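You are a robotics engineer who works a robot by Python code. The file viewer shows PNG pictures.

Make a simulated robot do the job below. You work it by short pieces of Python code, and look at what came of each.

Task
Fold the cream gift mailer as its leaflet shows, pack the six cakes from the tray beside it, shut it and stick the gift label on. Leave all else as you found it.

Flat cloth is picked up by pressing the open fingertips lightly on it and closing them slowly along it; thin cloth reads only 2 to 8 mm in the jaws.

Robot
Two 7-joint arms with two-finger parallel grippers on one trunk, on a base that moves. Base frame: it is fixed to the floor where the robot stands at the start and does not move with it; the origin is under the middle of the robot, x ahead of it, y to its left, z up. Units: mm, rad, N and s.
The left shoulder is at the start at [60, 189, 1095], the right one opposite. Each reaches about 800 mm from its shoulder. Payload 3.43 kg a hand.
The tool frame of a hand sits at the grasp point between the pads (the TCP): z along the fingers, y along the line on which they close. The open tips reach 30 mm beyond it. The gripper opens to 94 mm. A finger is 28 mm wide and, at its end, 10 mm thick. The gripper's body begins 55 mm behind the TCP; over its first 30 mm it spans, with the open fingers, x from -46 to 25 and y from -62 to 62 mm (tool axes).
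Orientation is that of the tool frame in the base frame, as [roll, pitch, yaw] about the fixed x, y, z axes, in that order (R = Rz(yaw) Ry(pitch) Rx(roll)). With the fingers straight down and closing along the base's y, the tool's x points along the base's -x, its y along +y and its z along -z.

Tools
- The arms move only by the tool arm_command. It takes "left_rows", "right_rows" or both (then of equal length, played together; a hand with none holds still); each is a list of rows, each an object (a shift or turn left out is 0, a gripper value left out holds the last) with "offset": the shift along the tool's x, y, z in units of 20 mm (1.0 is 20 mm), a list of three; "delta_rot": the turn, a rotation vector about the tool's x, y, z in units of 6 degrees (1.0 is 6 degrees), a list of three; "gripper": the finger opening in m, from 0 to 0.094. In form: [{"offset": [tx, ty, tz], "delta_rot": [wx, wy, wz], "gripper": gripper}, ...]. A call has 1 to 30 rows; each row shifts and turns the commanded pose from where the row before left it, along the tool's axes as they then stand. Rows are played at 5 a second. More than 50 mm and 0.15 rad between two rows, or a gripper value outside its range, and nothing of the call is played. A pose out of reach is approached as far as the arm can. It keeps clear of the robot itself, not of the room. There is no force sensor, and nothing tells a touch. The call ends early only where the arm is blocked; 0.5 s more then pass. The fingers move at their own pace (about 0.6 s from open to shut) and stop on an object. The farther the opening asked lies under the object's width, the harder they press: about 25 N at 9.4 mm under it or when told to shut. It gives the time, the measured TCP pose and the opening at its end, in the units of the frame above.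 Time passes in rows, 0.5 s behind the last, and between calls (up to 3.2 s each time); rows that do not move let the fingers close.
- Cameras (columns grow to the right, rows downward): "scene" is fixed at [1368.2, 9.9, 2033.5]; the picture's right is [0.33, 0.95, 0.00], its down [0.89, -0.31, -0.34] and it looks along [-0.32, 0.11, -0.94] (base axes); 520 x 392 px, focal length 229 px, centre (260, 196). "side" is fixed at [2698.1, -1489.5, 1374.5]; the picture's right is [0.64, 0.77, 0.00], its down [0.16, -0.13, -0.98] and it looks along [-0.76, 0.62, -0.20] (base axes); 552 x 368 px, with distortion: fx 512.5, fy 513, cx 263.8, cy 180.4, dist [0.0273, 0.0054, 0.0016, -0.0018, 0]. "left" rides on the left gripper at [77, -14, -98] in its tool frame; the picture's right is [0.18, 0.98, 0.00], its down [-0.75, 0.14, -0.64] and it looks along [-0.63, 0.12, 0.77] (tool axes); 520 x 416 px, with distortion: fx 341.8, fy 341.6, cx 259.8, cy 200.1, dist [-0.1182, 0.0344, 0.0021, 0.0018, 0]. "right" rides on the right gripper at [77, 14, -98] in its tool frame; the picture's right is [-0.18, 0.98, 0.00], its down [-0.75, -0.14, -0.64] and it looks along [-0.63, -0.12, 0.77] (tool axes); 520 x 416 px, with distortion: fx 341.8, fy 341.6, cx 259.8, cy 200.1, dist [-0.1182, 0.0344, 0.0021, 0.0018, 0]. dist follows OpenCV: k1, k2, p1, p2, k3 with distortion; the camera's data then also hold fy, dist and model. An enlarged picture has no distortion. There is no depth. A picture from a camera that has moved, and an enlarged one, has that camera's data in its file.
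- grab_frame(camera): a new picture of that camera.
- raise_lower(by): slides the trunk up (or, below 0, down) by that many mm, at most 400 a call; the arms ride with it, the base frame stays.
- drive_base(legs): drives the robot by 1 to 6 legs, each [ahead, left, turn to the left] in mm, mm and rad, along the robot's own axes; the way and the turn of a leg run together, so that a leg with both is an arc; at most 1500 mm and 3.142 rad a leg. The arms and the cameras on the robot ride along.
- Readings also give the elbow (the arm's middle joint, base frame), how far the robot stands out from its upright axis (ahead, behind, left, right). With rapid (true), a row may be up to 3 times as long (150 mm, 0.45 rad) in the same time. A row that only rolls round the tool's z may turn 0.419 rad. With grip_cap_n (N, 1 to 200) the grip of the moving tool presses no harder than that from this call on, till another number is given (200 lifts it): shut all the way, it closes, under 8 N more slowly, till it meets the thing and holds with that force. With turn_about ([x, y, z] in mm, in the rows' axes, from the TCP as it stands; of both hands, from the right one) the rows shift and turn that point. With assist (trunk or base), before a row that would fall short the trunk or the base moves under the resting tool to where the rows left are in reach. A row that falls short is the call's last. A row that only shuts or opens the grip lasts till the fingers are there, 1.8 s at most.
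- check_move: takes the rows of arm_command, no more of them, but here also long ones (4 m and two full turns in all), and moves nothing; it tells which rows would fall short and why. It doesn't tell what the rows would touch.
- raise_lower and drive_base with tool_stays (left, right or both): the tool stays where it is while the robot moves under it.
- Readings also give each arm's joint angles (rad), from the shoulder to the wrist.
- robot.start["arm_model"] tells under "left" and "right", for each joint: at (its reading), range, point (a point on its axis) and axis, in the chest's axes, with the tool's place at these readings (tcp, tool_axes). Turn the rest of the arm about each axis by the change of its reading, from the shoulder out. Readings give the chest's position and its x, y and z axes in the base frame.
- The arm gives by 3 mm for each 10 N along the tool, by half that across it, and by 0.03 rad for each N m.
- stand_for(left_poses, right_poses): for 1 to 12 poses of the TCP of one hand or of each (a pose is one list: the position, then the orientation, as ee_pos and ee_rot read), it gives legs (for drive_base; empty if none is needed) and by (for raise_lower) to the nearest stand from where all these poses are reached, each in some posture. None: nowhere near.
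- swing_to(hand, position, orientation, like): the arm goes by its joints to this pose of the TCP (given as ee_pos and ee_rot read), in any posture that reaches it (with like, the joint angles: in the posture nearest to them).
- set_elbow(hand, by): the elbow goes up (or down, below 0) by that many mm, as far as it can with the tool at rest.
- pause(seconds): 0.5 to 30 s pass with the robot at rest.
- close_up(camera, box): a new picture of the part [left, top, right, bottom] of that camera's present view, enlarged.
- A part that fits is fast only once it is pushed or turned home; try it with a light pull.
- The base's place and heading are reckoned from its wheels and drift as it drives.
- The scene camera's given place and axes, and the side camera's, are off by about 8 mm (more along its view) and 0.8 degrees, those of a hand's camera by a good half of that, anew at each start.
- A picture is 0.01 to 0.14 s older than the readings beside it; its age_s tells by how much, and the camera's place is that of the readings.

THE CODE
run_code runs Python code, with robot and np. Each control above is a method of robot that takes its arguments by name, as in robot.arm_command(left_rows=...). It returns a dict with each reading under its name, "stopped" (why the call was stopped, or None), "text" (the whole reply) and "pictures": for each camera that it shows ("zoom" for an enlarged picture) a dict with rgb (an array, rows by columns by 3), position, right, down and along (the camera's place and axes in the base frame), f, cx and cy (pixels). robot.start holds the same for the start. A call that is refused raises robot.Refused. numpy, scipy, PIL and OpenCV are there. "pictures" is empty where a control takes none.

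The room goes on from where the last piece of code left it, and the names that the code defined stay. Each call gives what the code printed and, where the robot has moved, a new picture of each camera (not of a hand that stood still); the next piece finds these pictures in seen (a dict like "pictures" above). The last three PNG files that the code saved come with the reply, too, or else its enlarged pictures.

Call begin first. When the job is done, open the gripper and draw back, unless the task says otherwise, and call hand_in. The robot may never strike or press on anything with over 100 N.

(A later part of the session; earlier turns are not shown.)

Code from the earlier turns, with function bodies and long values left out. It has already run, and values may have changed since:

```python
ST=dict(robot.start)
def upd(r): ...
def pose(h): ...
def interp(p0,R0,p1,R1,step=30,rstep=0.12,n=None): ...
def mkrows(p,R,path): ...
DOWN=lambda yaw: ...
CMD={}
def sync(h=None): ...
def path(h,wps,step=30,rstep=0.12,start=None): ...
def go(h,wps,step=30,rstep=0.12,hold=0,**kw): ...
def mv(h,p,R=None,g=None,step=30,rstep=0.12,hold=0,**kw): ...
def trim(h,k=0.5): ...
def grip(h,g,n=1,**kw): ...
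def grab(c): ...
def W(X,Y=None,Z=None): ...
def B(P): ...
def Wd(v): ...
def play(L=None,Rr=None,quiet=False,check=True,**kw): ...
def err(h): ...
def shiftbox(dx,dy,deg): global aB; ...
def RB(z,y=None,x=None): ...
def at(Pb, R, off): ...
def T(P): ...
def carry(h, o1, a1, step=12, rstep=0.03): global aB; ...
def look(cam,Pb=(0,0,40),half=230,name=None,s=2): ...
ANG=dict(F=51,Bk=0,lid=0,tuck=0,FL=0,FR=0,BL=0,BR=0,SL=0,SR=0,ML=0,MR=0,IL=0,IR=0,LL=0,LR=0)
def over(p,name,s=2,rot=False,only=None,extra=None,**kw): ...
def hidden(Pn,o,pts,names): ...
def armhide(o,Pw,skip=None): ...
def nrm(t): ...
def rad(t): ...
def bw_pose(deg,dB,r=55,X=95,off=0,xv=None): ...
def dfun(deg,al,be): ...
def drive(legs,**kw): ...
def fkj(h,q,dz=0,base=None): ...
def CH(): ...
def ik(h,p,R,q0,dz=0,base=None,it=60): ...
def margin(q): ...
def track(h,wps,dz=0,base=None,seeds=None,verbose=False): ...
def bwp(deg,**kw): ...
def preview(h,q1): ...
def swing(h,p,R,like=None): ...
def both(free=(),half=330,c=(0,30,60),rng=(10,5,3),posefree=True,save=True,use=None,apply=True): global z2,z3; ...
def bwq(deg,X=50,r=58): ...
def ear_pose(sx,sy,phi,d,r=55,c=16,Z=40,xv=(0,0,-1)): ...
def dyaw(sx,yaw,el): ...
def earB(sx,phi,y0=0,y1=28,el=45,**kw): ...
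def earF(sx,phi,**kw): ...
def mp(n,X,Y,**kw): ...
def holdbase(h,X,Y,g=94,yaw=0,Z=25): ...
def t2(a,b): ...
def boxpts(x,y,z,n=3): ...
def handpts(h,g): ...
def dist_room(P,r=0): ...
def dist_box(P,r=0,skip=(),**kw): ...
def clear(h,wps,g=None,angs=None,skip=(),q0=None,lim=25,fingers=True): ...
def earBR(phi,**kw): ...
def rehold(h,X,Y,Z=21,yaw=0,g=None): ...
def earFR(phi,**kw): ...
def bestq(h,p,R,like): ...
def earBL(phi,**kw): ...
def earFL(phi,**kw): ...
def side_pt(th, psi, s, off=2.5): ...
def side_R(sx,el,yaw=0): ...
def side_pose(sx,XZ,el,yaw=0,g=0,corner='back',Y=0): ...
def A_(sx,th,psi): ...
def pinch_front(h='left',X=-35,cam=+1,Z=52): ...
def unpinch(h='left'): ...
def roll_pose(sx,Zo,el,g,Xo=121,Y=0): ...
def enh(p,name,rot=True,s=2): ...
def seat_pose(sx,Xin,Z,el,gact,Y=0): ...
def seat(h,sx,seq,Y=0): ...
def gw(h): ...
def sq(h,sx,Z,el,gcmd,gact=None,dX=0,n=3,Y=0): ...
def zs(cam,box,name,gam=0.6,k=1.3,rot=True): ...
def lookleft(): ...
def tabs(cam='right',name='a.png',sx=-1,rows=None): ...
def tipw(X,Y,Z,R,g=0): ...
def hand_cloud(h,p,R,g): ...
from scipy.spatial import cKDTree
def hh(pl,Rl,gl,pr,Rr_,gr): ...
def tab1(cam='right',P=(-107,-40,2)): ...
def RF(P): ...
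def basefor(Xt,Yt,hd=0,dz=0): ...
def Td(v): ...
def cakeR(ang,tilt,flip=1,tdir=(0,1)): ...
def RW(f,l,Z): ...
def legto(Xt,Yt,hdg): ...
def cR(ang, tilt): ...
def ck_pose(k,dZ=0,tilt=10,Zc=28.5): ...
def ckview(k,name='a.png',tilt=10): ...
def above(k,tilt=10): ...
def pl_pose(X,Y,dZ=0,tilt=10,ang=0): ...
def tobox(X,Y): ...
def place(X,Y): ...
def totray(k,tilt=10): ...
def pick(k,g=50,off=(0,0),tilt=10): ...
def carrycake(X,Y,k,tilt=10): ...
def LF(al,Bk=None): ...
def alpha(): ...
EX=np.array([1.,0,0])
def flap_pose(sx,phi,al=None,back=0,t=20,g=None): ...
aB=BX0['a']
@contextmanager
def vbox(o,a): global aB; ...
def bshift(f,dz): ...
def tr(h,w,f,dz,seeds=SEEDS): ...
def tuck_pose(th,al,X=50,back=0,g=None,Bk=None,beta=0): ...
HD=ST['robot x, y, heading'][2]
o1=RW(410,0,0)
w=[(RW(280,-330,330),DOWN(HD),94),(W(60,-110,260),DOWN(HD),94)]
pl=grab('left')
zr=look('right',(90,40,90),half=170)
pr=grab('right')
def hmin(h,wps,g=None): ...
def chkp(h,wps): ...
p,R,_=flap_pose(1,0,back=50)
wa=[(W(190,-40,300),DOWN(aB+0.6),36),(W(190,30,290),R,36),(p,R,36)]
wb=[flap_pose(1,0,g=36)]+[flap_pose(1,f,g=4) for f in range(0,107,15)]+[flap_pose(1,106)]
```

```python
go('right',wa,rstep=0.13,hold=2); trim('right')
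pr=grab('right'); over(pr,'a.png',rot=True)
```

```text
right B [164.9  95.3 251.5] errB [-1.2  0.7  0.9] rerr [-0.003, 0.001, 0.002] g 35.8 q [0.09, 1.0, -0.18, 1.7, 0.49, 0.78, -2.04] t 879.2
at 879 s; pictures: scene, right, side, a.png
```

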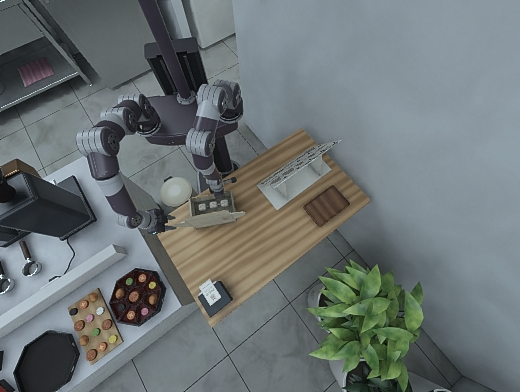

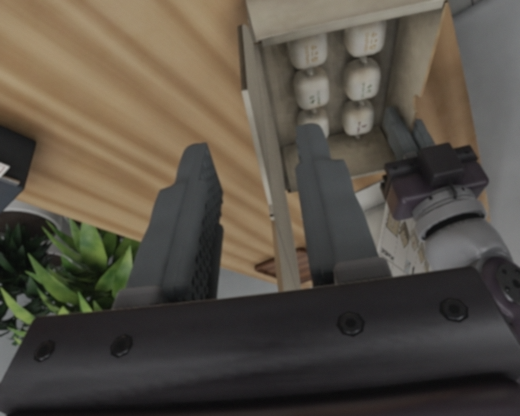

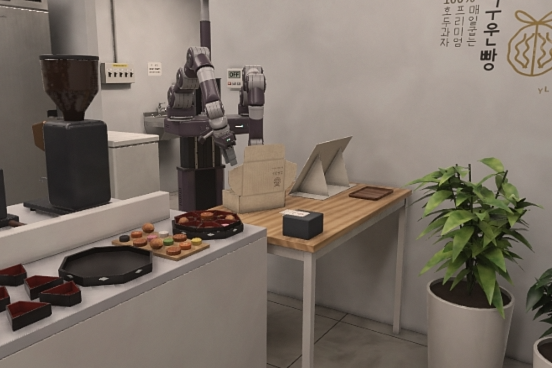

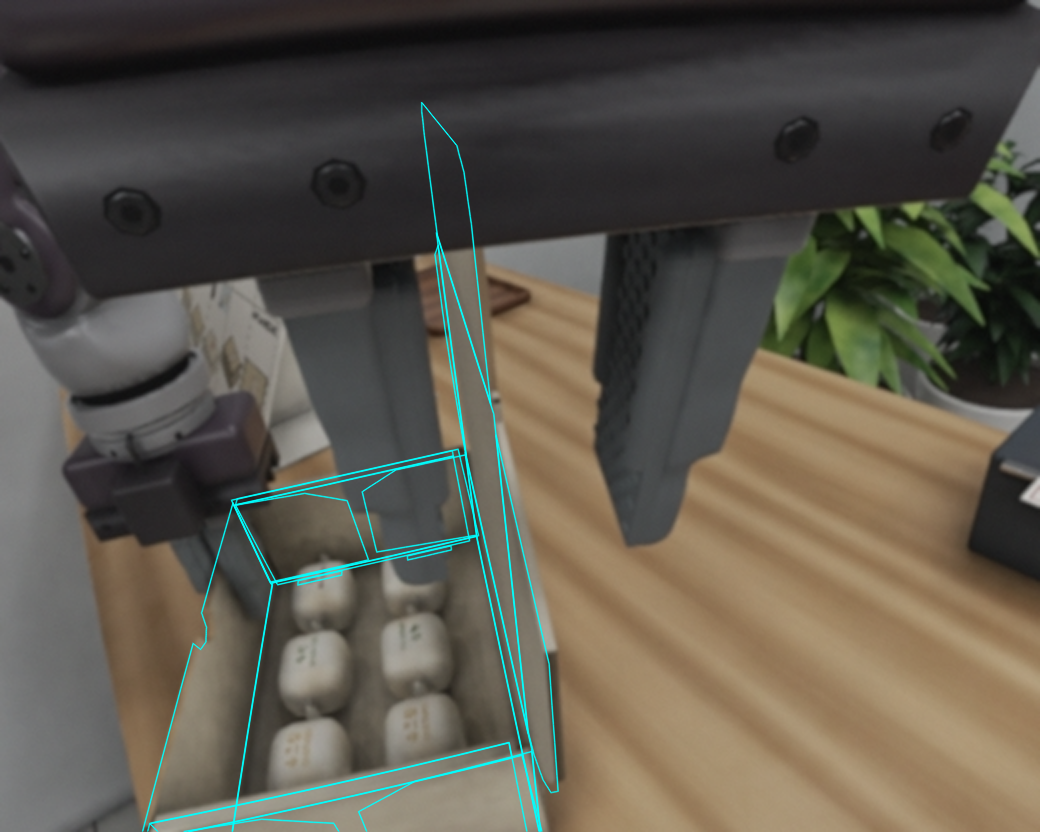

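```python
go('right',[flap_pose(1,0,g=30)],step=12,hold=2,quiet=True); trim('right')
grip('right',0,grip_cap_n=40)
def fold_flap(h,sx,f0,f1,st=5):
    fs=np.linspace(f0,f1,int(np.ceil(abs(f1-f0)/st))+1)[1:]
    P=[flap_pose(sx,f,g=0) for f in fs]; play(**{('L' if h=='left' else 'Rr'):P+[P[-1]]})
fold_flap('right',1,0,20); fold_flap('right',1,20,45)
err('left')
pr=grab('right'); over(pr,'a.png',rot=True,LR=45)
z3=look('scene',(0,30,120),half=260); over(z3,'b.png',LR=45)
```

```text
right B [149.1  89.7 202.8] errB [ 0.2 -0.7 -0.5] rerr [0.003, 0.001, 0.001] g 5.6 q [0.06, 1.09, -0.13, 1.68, 0.57, 0.68, -2.1] t 881.3
right B [145.9  76.3 206.6] errB [-0.5  0.   1.8] rerr [0.004, -0.001, -0.002] g 1.9 q [0.05, 0.98, -0.07, 1.84, 0.78, 0.48, -1.97] t 882.5
right B [136.1  61.9 208.1] errB [-0.3  1.3  2.1] rerr [0.004, 0.002, -0.001] g 1.9 q [-0.02, 0.86, 0.04, 1.97, 1.24, 0.26, -1.97] t 884.0
left B [-57.9 -74.4  61. ] errB [ 0.6  0.6 -1. ] rerr [0.002, -0.001, -0.004] g 7.1 q [-0.44, 0.9, 0.7, 1.61, -0.0, -0.07, -1.13] t 884.0
at 884 s; pictures: scene, right, side, a.png, b.png
```

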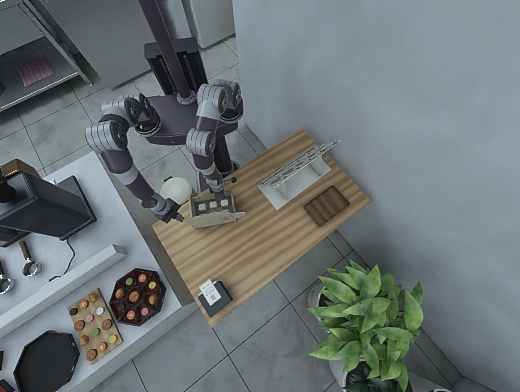

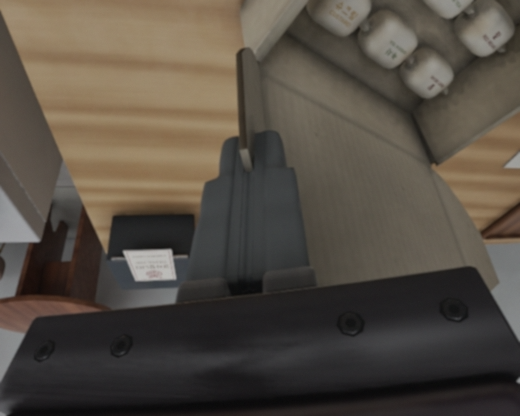

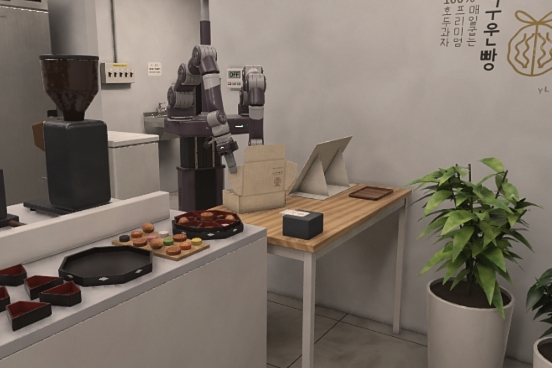

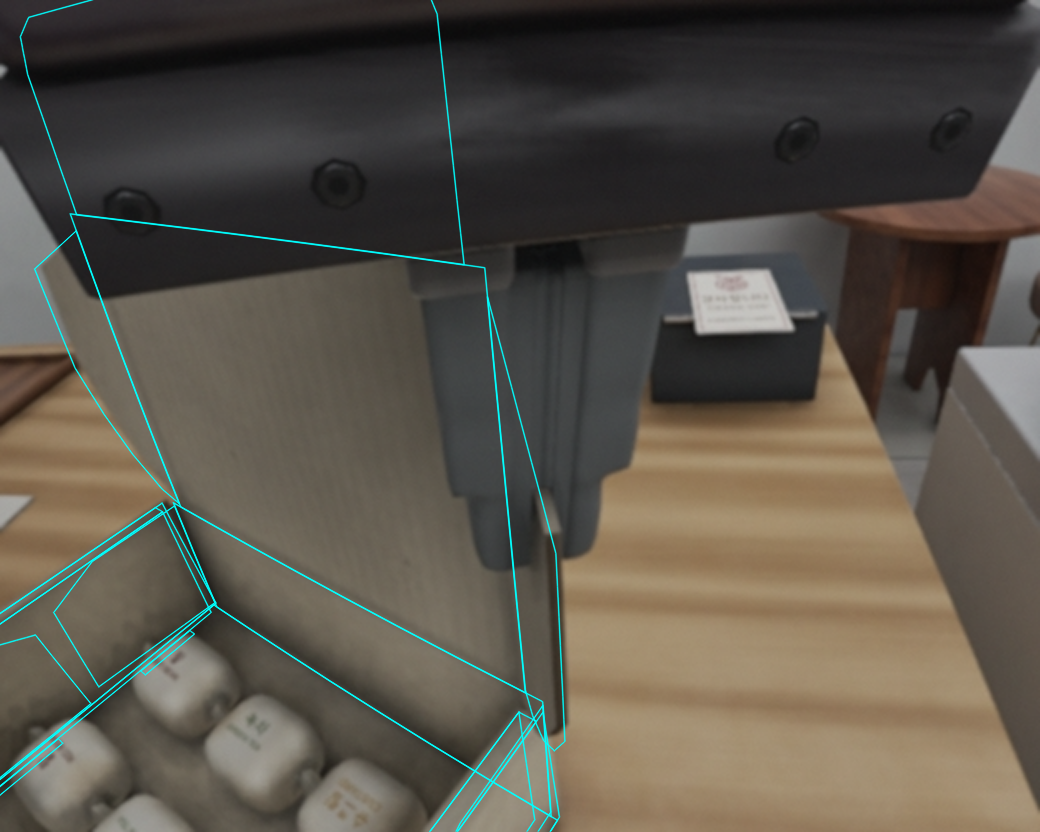

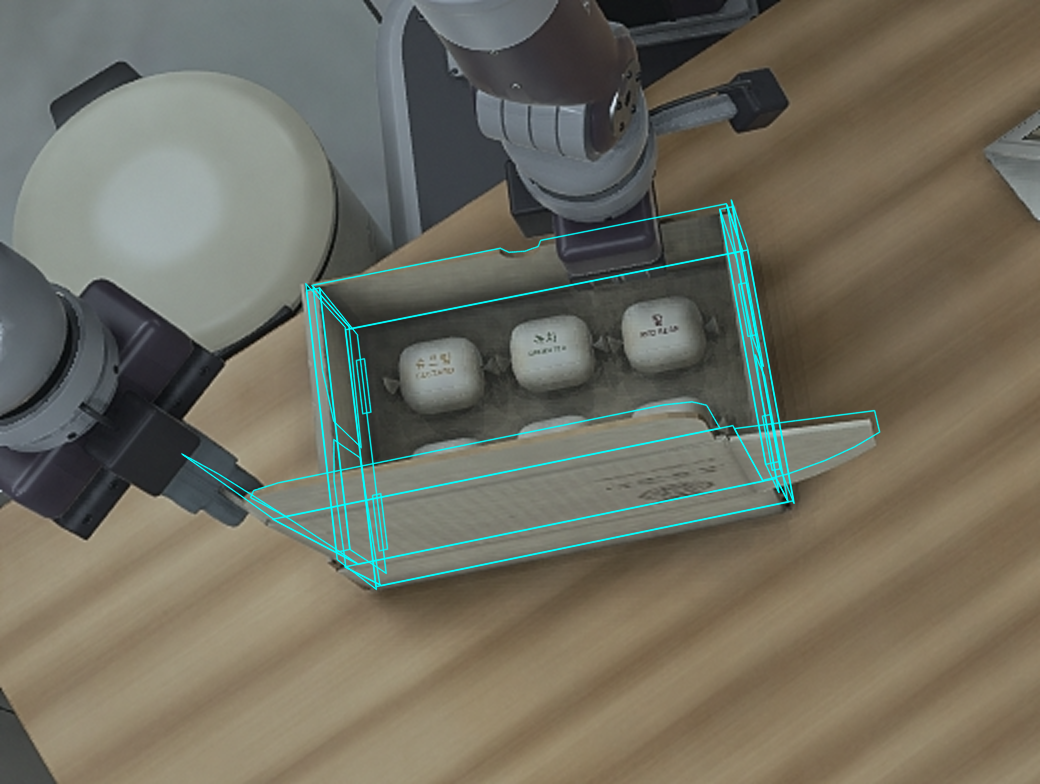

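```python
fold_flap('right',1,45,80); fold_flap('right',1,80,106)
for cap in (12,8,6,4,3,2):
    grip('right',0,n=3,grip_cap_n=cap,quiet=True); print(cap,gw('right'))
    if gw('right')>4.5: break
grip('right',0,n=3,grip_cap_n=40)
pr=grab('right'); over(pr,'a.png',rot=True,LR=106)
```

```text
right B [112.6  47.9 208.6] errB [-0.9 -0.8  1.6] rerr [-0.001, 0.004, 0.003] g 1.9 q [-0.19, 0.56, 0.53, 1.78, 1.94, 0.01, -1.92] t 885.7
right B [ 92.2  49.2 208.7] errB [-1.9 -0.5  1.8] rerr [-0.003, 0.003, 0.004] g 1.9 q [-0.33, 0.52, 0.6, 1.67, 2.22, -0.22, -1.66] t 887.4
12 2.4
8 2.9
6 2.9
4 2.9
3 3.4
2 3.6
right B [ 92.2  48.6 209.5] errB [-1.9 -1.1  2.6] rerr [-0.004, -0.002, 0.003] g 2.0 q [-0.34, 0.53, 0.59, 1.67, 2.23, -0.22, -1.66] t 892.3
at 892 s; pictures: scene, right, side, a.png
```

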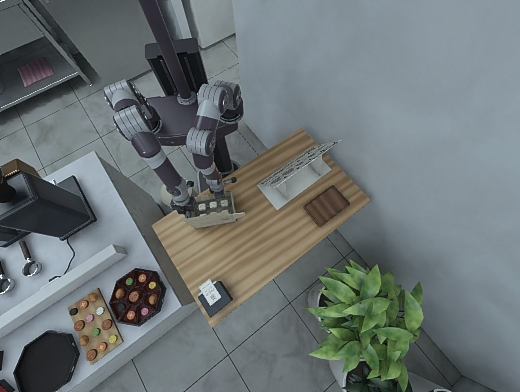

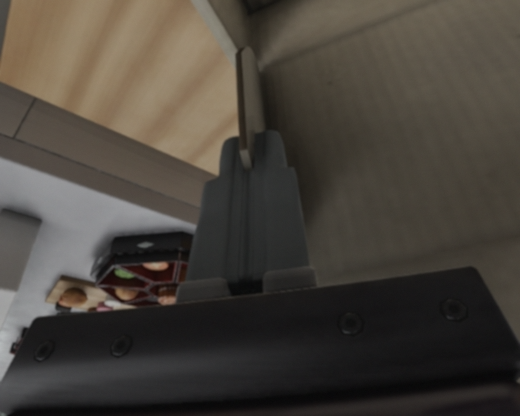

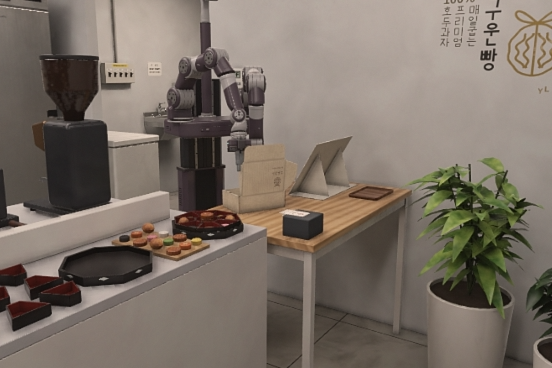

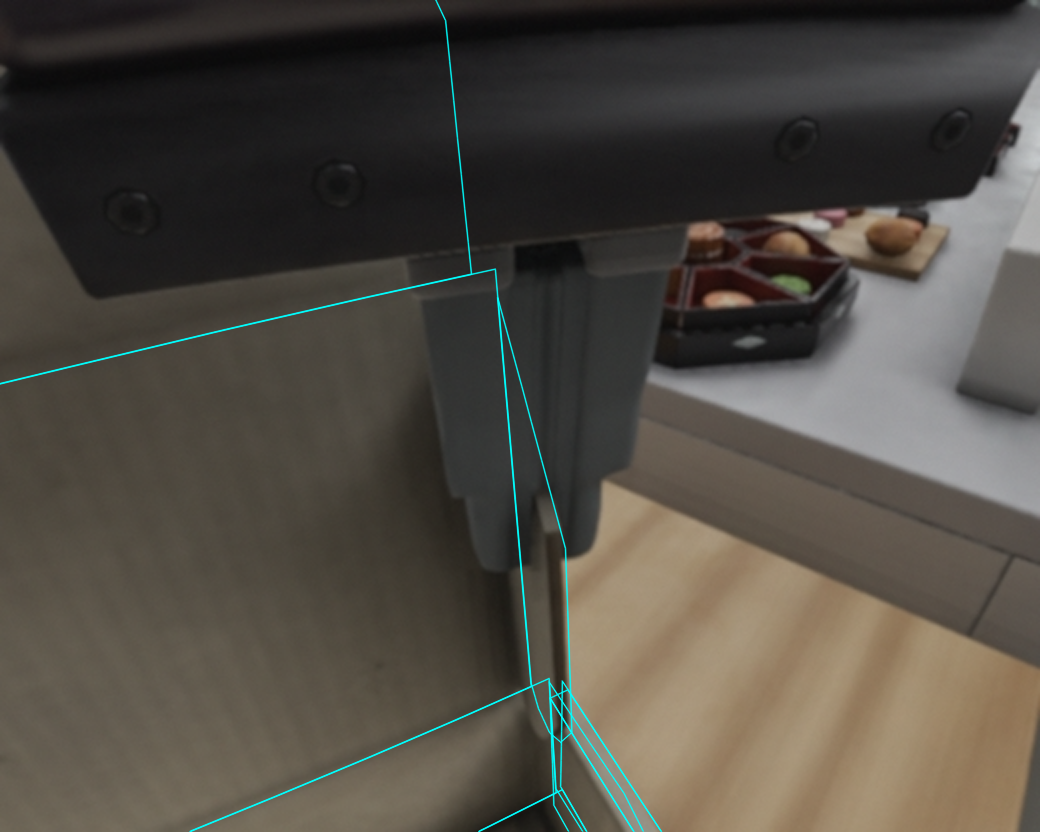

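```python
fold_flap('right',1,106,66,st=7)
grip('right',30,n=3,quiet=True)
go('right',[flap_pose(1,66,back=55,g=30)],step=14,hold=2)
ANG['LR']=64
pr=grab('right'); over(pr,'a.png',rot=True)
z3=look('scene',(0,30,120),half=260); over(z3,'b.png')
```

```text
right B [123.   50.8 208.8] errB [-0.5 -0.9  2.1] rerr [0.002, -0.001, -0.001] g 2.1 q [-0.12, 0.68, 0.28, 1.93, 1.71, 0.11, -1.99] t 894.0
right B [130.5  38.7 260.9] errB [-0.6  0.1  1.3] rerr [0.002, -0.001, -0.001] g 29.6 q [-0.1, 0.72, -0.12, 2.24, 1.21, 0.12, -1.51] t 896.4
at 896 s; pictures: scene, right, side, a.png, b.png
```

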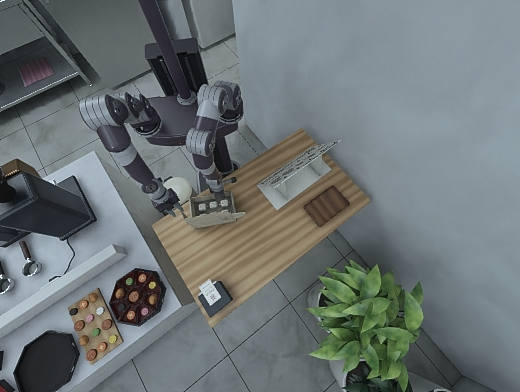

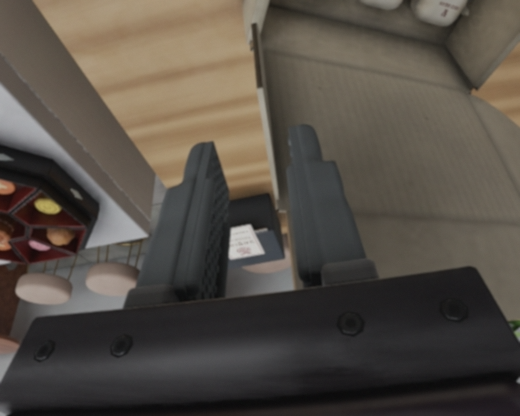

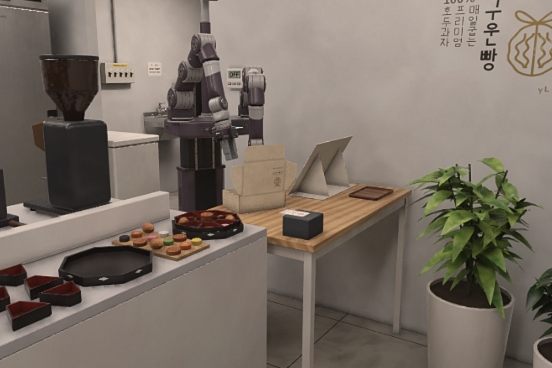

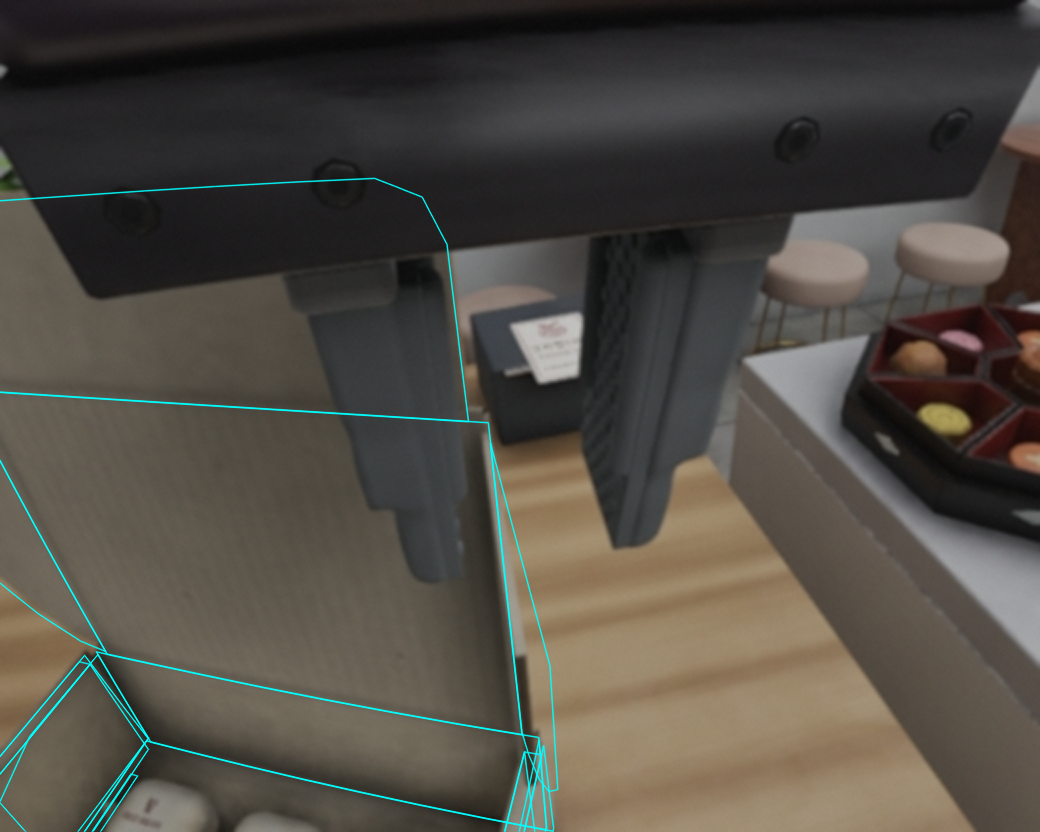

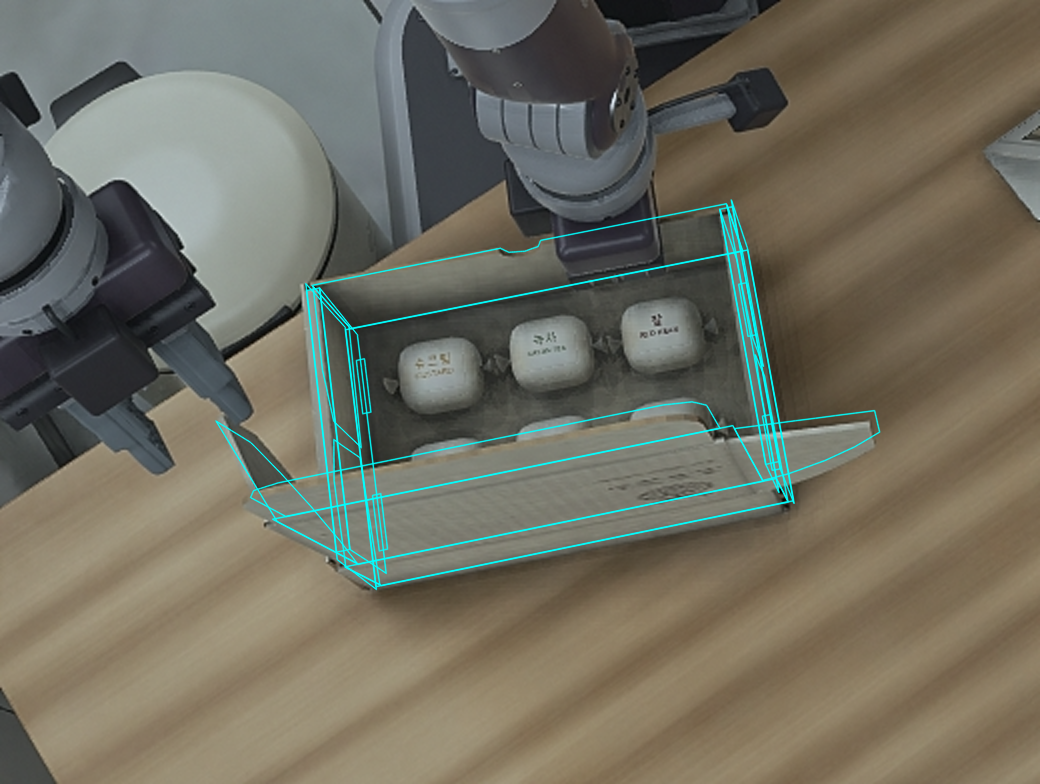

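```python
ANG['LR']=70
grip('left',16,n=2,quiet=True); p,R=CMD['left']; mv('left',p+[0,0,75],step=15,quiet=True)
p,R,_=flap_pose(-1,0,back=50)
wa=[(W(-130,-80,230),DOWN(aB-np.pi/2),36),(W(-190,-20,300),DOWN(aB-np.pi/2),36),(W(-190,30,290),R,36),(p,R,36)]
clear('left',wa,lim=40); print(hmin('left',wa),chkp('left',wa))
wr=[(W(120,-60,250),DOWN(aB+np.pi/2),20),(W(62,-75,150),DOWN(aB+np.pi/2),20)]
clear('right',wr,lim=40); print(chkp('right',wr))
```

```text
left clear: {('finger', 'LL'): (28, 3), ('finger', 'lid'): (40, 3)}
141 every row is in reach (8)
right clear: {('finger', 'LR'): (28, 0)}
every row is in reach (7)
at 899 s; pictures: scene, left, side
```

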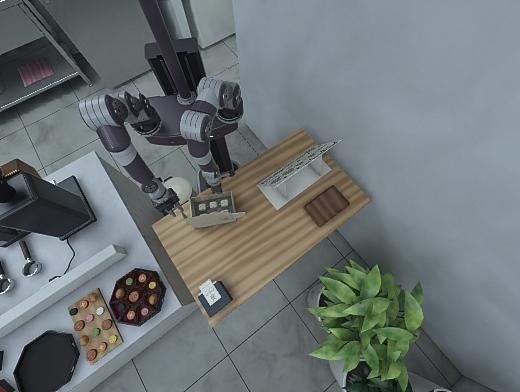

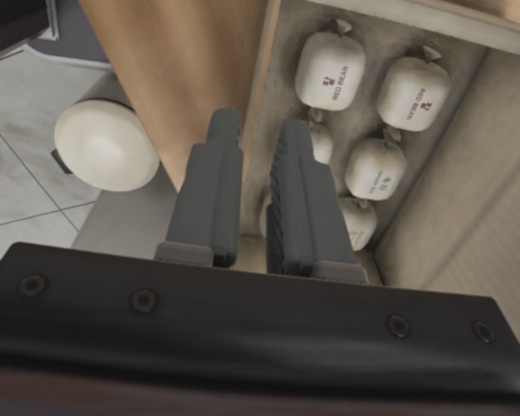

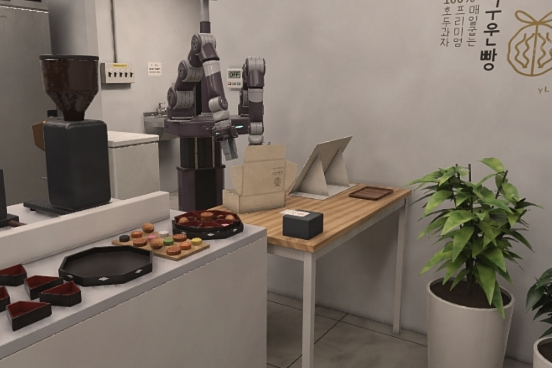

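```python
go('left',wa,rstep=0.13,hold=1); go('right',wr,rstep=0.13,hold=1); mv('right',W(62,-75.5,120),hold=1,quiet=True); trim('right'); trim('left')
pr=grab('right'); over(pr,'a.png',rot=True)
pl=grab('left'); over(pl,'b.png',rot=True)
```

```text
left B [-165.2   95.3  252.6] errB [0.9 0.8 2. ] rerr [0.002, -0.003, -0.002] g 36.0 q [0.11, 0.83, 0.17, 1.52, 0.48, 0.8, -2.04] t 902.8
right B [ 62.1 -73.3 151.1] errB [0.1 1.7 1.1] rerr [-0.002, 0.0, -0.0] g 19.8 q [-0.44, 0.97, -0.01, 2.23, 0.02, -0.06, -1.15] t 906.6
at 907 s; pictures: scene, right, left, side, a.png, b.png
```

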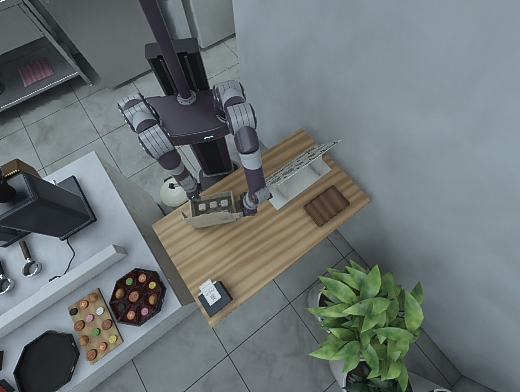

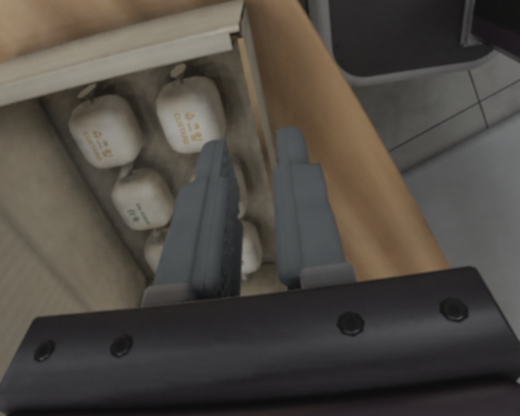

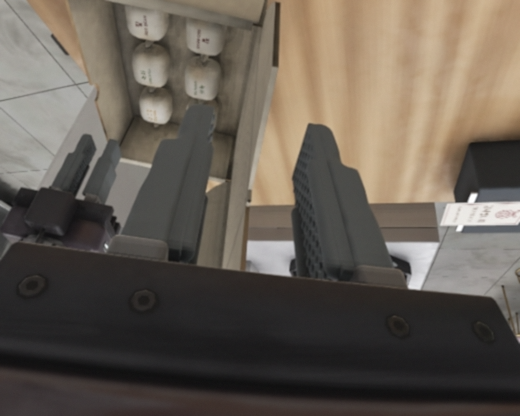

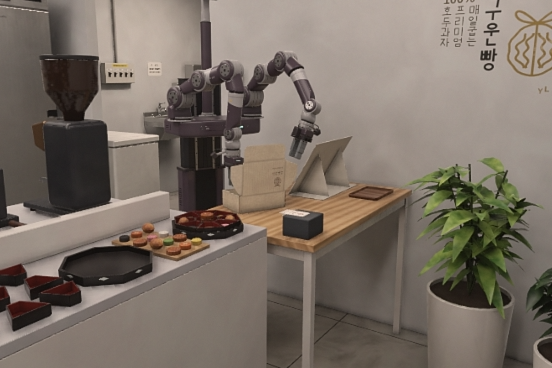

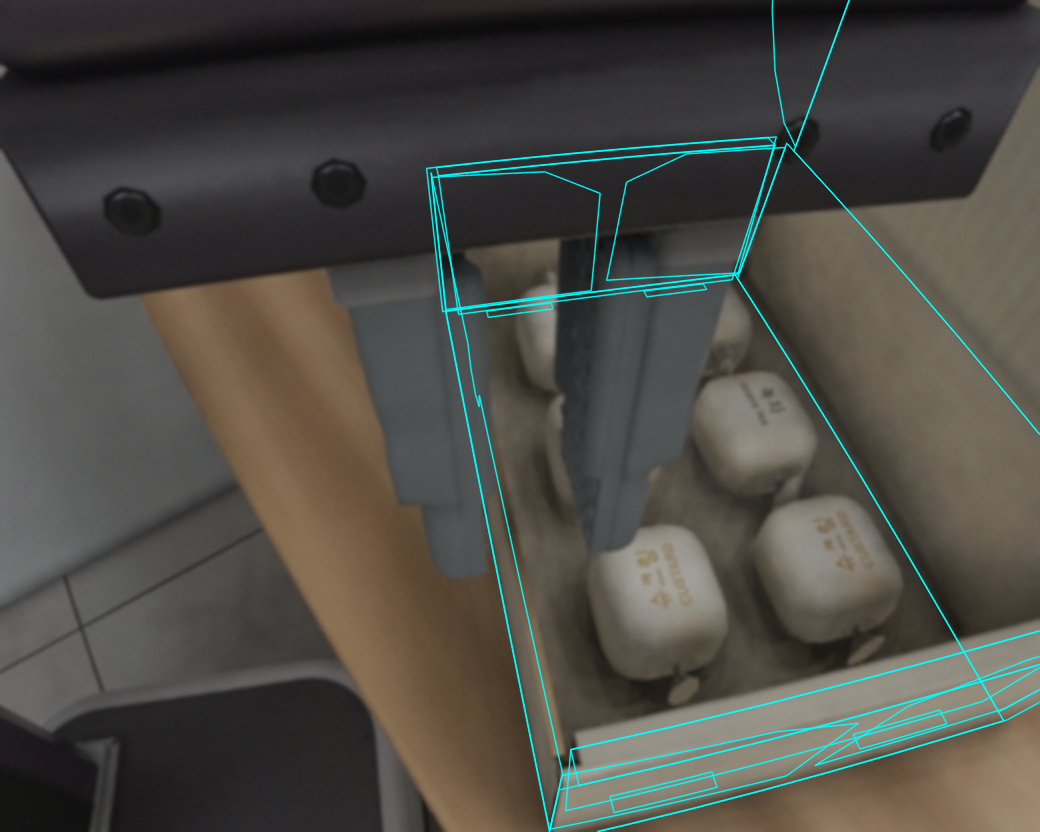

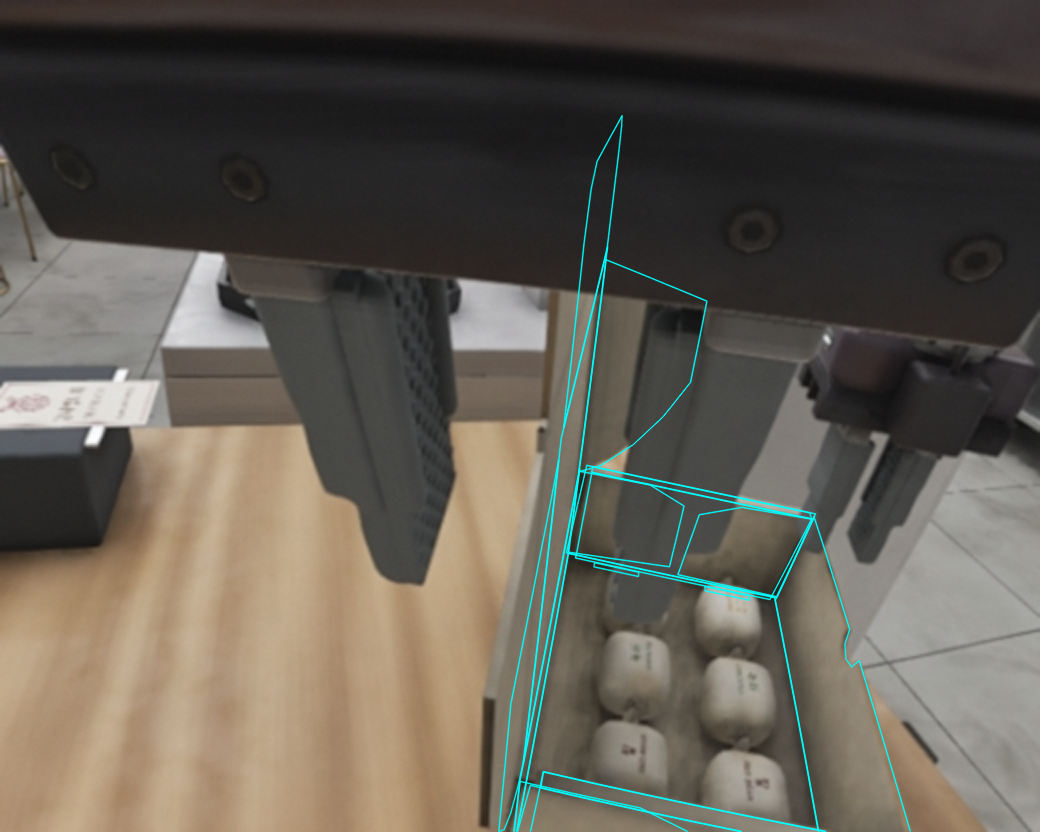

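```python
ANG['lid']=-1.5
mv('right',W(62,-76,62),g=18,step=12,hold=1,quiet=True); grip('right',0,n=2,grip_cap_n=40)
go('left',[flap_pose(-1,0,g=30)],step=12,hold=2,quiet=True); trim('left')
grip('left',0,n=2,grip_cap_n=40)
wb=[flap_pose(-1,f,g=4) for f in (30,60,80,95,106)]
m=hmin('left',wb); print(m,chkp('left',wb)); assert m>20
fold_flap('left',-1,0,50); fold_flap('left',-1,50,105)
pl=grab('left'); over(pl,'a.png',rot=True,LL=105)
fold_flap('left',-1,105,70,st=7)
grip('left',30,n=3,quiet=True)
go('left',[flap_pose(-1,70,back=55,g=30)],step=14,hold=2)
ANG['LL']=70
pl=grab('left'); over(pl,'b.png',rot=True)
z3=look('scene',(0,30,120),half=260); over(z3,'c.png')
```

```text
right B [ 60.5 -75.8  62.7] errB [-1.5  0.2  0.7] rerr [0.005, -0.004, -0.002] g 7.0 q [-0.45, 1.23, 0.06, 2.03, 0.04, -0.18, -1.16] t 909.6
left B [-147.7   95.   202.4] errB [ 1.6  1.1 -1.2] rerr [-0.005, -0.001, -0.002] g 6.7 q [0.07, 0.94, 0.2, 1.45, 0.51, 0.75, -2.03] t 911.9
49 every row is in reach (11)
left B [-133.6   63.7  204.9] errB [ 0.1  2.2 -1.9] rerr [0.002, 0.001, 0.003] g 6.8 q [-0.02, 0.68, 0.38, 1.76, 1.0, 0.26, -1.62] t 914.3
left B [-94.8  57.8 205.5] errB [ 0.1  4.8 -2.2] rerr [0.004, 0.003, 0.001] g 6.7 q [-0.3, 0.95, -0.17, 2.1, 1.92, -0.17, -1.38] t 916.9
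left B [-121.5   55.7  205.2] errB [-0.8  1.6 -2.4] rerr [-0.003, 0.005, 0.002] g 6.7 q [-0.12, 0.63, 0.35, 1.86, 1.01, 0.1, -1.22] t 918.5
left B [-127.4   43.4  258.5] errB [-0.3  1.6 -2.3] rerr [-0.003, 0.005, 0.002] g 29.4 q [-0.1, 0.64, 0.02, 2.13, 0.67, 0.14, -0.89] t 921.3
at 921 s; pictures: scene, right, left, side, a.png, b.png, c.png
```

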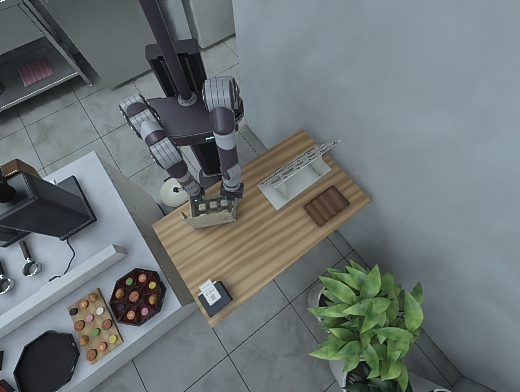

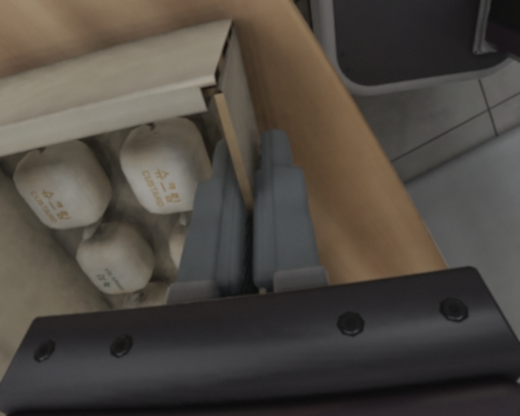

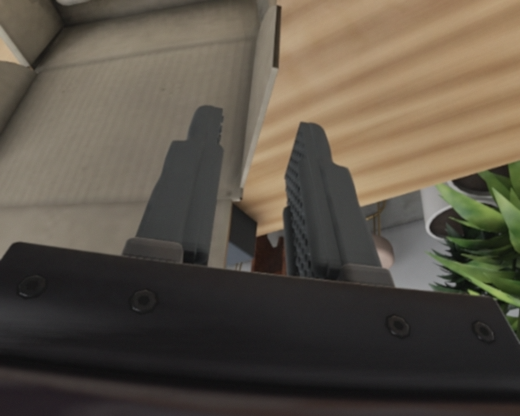

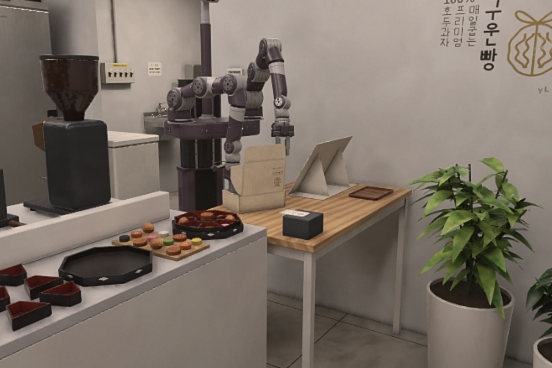

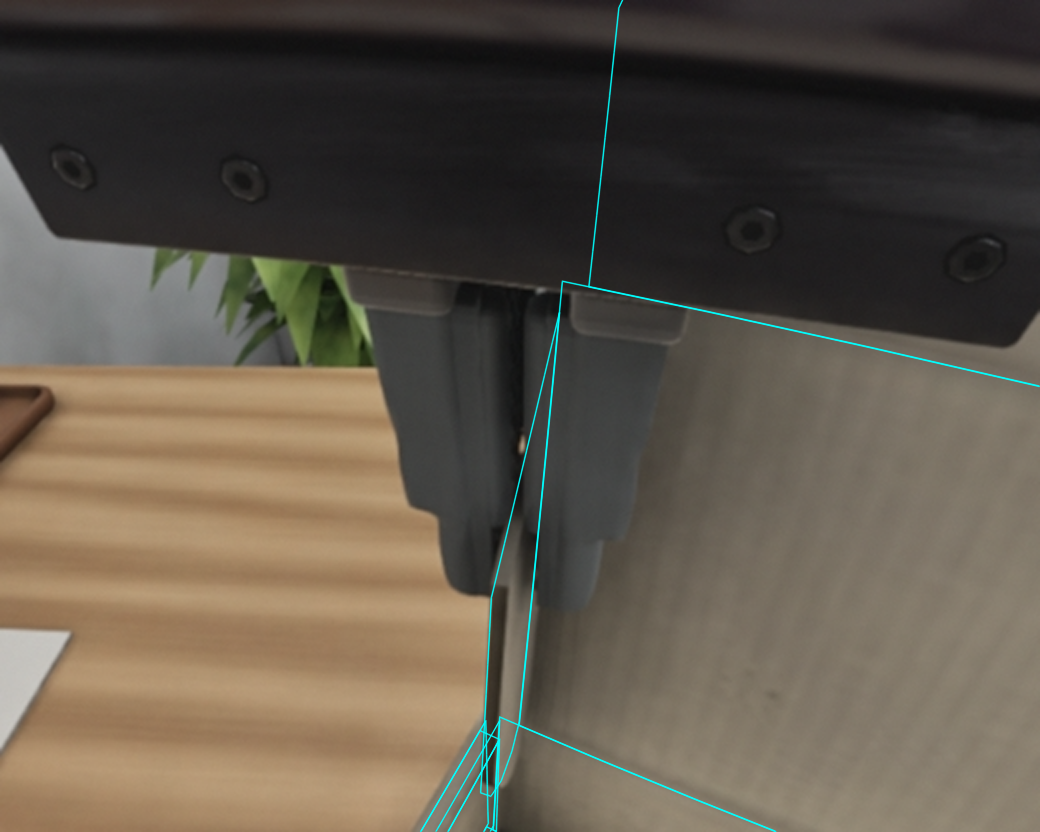

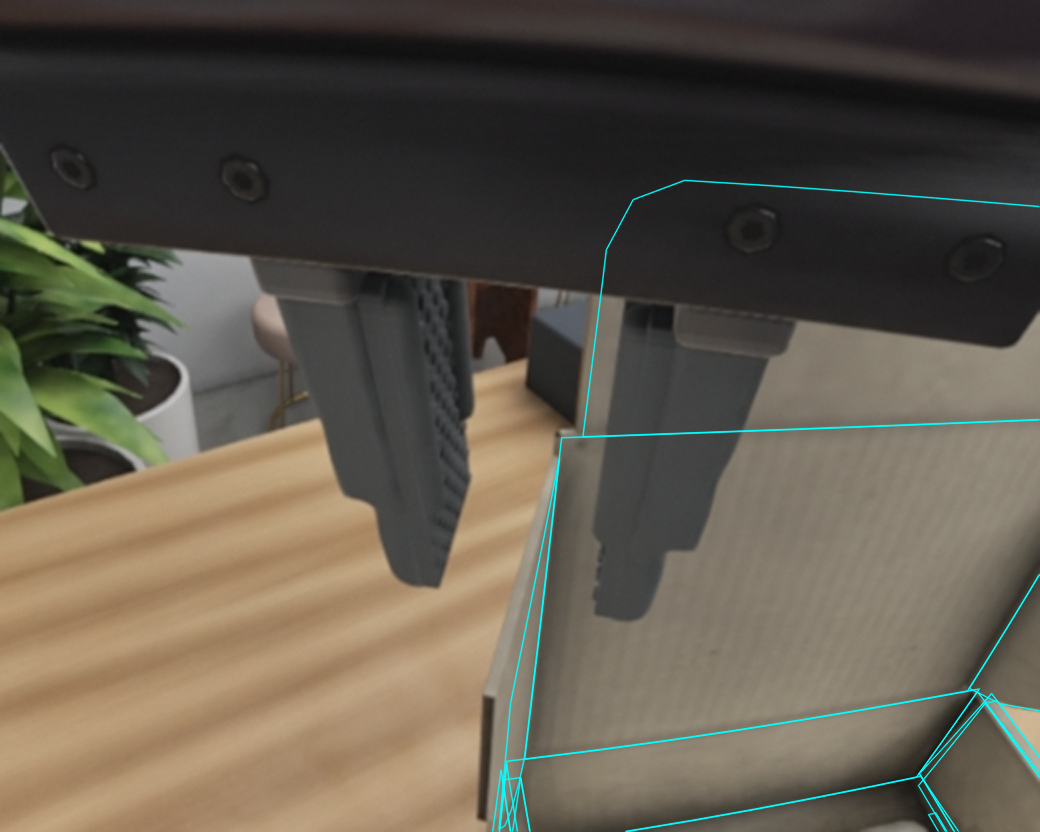

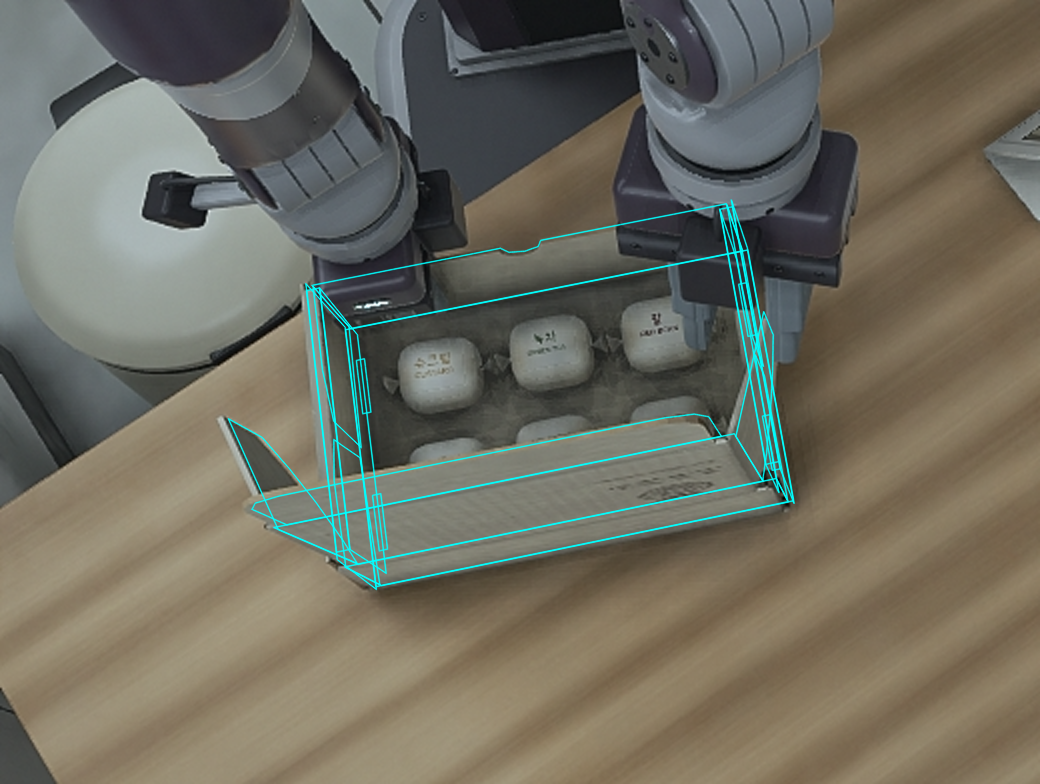

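```python
ANG['LL']=66
def tuck_pose(th,al,X=-60,back=0,g=None,Bk=None,beta=0,sx=-1):
    H,u,w=LF(al,Bk); f=np.radians(th); t=u*np.cos(f)+w*np.sin(f); n=w*np.cos(f)-u*np.sin(f); b=np.radians(beta)
    z=-t*np.cos(b)-sx*EX*np.sin(b); R=RB(z,y=sx*n)
    return at(H+X*EX+148*u+69*t,R,[0,0,5+back]),R,g
for f,dz in ((0,0),(0,60),(0,120),(-40,60),(30,60)):
    for beta in (0,20):
        for a_end in (110,122):
            w=[tuck_pose(0,96,back=40,beta=beta),tuck_pose(0,96,beta=beta)]+[tuck_pose(t,96+(a_end-96)*max(0,(t-30)/70),beta=beta) for t in (25,50,75,100)]
            print(f,dz,beta,a_end,tr('left',w,f,dz))
```

```text
0 0 0 110 None
0 0 0 122 None
0 0 20 110 None
0 0 20 122 None
0 60 0 110 (np.float64(101.5), 0.0, [-0.3, 0.9, 0.0, 1.4, 0.0, 0.9, -1.3], [-0.6, 0.5, 1.7, 0.7, -2.6, 1.0, 1.5])
0 60 0 122 (np.float64(22.5), 0.0, [-0.3, 0.9, 0.0, 1.4, 0.0, 0.9, -1.3], [-0.5, 0.4, 1.6, 0.9, -2.6, 1.0, 1.5])
0 60 20 110 (np.float64(452.8), 0.0, [-0.1, 0.9, 0.1, 1.5, 0.5, 0.9, -1.8], [-0.3, 0.2, 1.7, 0.8, 2.9, 1.0, -3.0])
0 60 20 122 (np.float64(463.1), 0.0, [-0.1, 0.9, 0.1, 1.5, 0.5, 0.9, -1.8], [-0.1, 0.1, 1.7, 0.7, 2.5, 0.9, -3.0])
0 120 0 110 (np.float64(101.5), 0.0, [-0.3, 1.0, 0.1, 1.4, 0.0, 0.8, -1.3], [-0.6, 0.9, 1.7, 0.3, -2.6, 1.0, 1.5])
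0 120 0 122 (np.float64(23.8), 0.0, [-0.3, 1.0, 0.1, 1.4, 0.0, 0.8, -1.3], [-0.5, 0.8, 1.6, 0.6, -2.6, 1.0, 1.5])
0 120 20 110 (np.float64(473.2), 0.0, [-0.1, 1.0, 0.1, 1.4, 0.5, 0.8, -1.9], [-0.3, 0.6, 1.7, 0.4, 2.9, 1.0, -3.0])
0 120 20 122 (np.float64(512.8), 0.0, [-0.1, 1.0, 0.1, 1.4, 0.5, 0.8, -1.9], [-0.1, 0.5, 1.7, 0.3, 2.6, 0.9, -3.0])
-40 60 0 110 None
-40 60 0 122 None
-40 60 20 110 None
-40 60 20 122 None
30 60 0 110 (np.float64(124.6), 0.0, [-0.3, 0.8, 0.1, 1.6, 0.0, 0.8, -1.3], [-0.7, 0.5, 1.7, 0.9, -2.5, 1.0, 1.6])
30 60 0 122 (np.float64(31.4), 0.0, [-0.3, 0.8, 0.1, 1.6, 0.0, 0.8, -1.3], [-0.5, 0.4, 1.7, 0.9, -2.6, 1.0, 1.5])
30 60 20 110 (np.float64(460.6), 0.0, [-0.1, 0.8, 0.1, 1.6, 0.5, 0.8, -1.9], [-0.3, 0.1, 1.7, 1.0, 2.9, 1.0, -3.0])
30 60 20 122 (np.float64(450.0), 0.0, [-0.1, 0.8, 0.1, 1.6, 0.5, 0.8, -1.9], [-0.1, 0.1, 1.7, 0.9, 2.6, 1.0, -3.0])
at 921 s; pictures: none, as the robot has not moved
```

```python
grip('right',20,n=2,quiet=True)
pR=CMD['right']
r=upd(robot.raise_lower(by=65,tool_stays='right')); upd(robot.pause(seconds=0.5)); sync()
print(r['stopped'],ST['chest position'],B(pose('right')[0]),B(pose('left')[0]))
mv('right',W(62,-76,62),DOWN(aB+np.pi/2),g=18,hold=1); grip('right',0,n=2,grip_cap_n=40)
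p,R,_=tuck_pose(0,96,back=45)
wa=[(W(-120,30,350),DOWN(aB-np.pi/2),36),(p+Wd([0,-20,12]),R,36),(p,R,36)]
clear('left',wa,lim=40); print(hmin('left',wa),chkp('left',wa))
AE=122
def al_(t): return 96+(AE-96)*max(0,(t-30)/70)
wb=[tuck_pose(t,al_(t),g=4) for t in (0,25,50,75,100)]
print(hmin('left',wa+wb),chkp('left',wa+wb))
```

```text
None [547.9, -56.8, 1332.0] [ 60.9 -76.1  63.4] [-127.9   43.8  323.8]
right B [ 60.7 -74.5  60.9] errB [-1.3  1.5 -1.1] rerr [-0.002, -0.003, -0.003] g 18.3 q [-0.45, 1.41, 0.06, 1.87, 0.0, -0.19, -1.13] t 925.2
right B [ 61.2 -74.9  61. ] errB [-0.8  1.1 -1. ] rerr [0.001, -0.003, -0.001] g 7.3 q [-0.44, 1.41, 0.06, 1.87, 0.0, -0.2, -1.13] t 926.0
left clear: {('finger', 'tuck'): (25, 2)}
139 every row is in reach (9)
42 left hand would fall short: row 18 (row 18: joint 3, 6 at its end (1 is at the shoulder); short by 4.0 mm and 0.035 rad; another posture of the arm reaches the last pose; with assist the robot looks for a place from which the rows are in reach) (18)
at 926 s; pictures: scene, left, side
```

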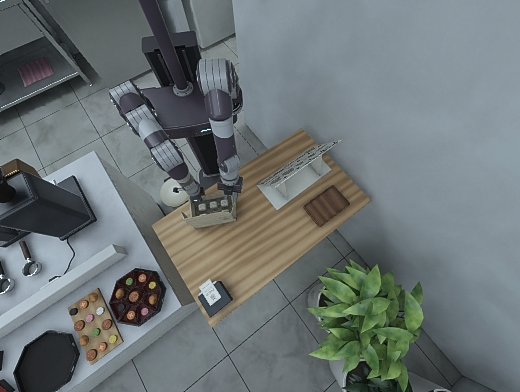

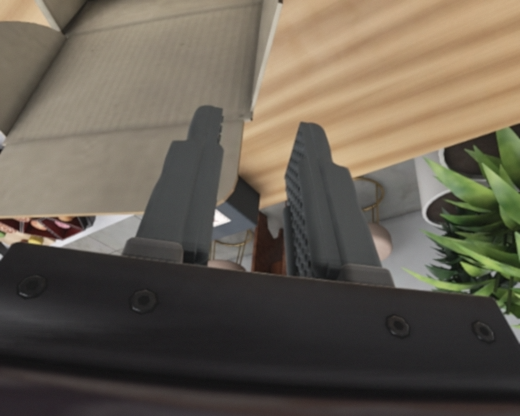

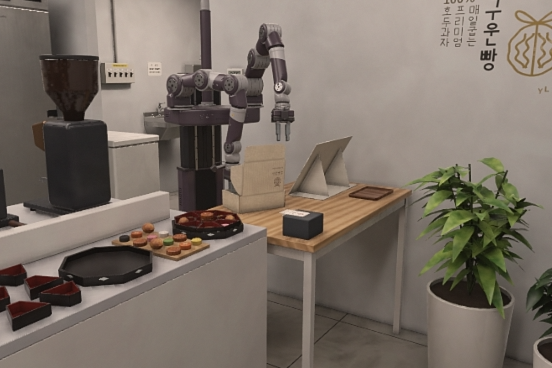

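```python
go('left',wa,rstep=0.13,hold=2); trim('left')
pl=grab('left'); over(pl,'a.png',rot=True)
wb=[tuck_pose(t,al_(t),g=4) for t in (0,25,50,75,94)]
print(chkp('left',wb))
```

```text
left B [-60.2 106.  341. ] errB [-0.2 -3.   0.2] rerr [0.001, 0.002, 0.003] g 35.6 q [-0.26, 0.96, -0.16, 1.53, 0.03, 0.91, -1.32] t 929.5
every row is in reach (8)
at 929 s; pictures: scene, left, side, a.png
```

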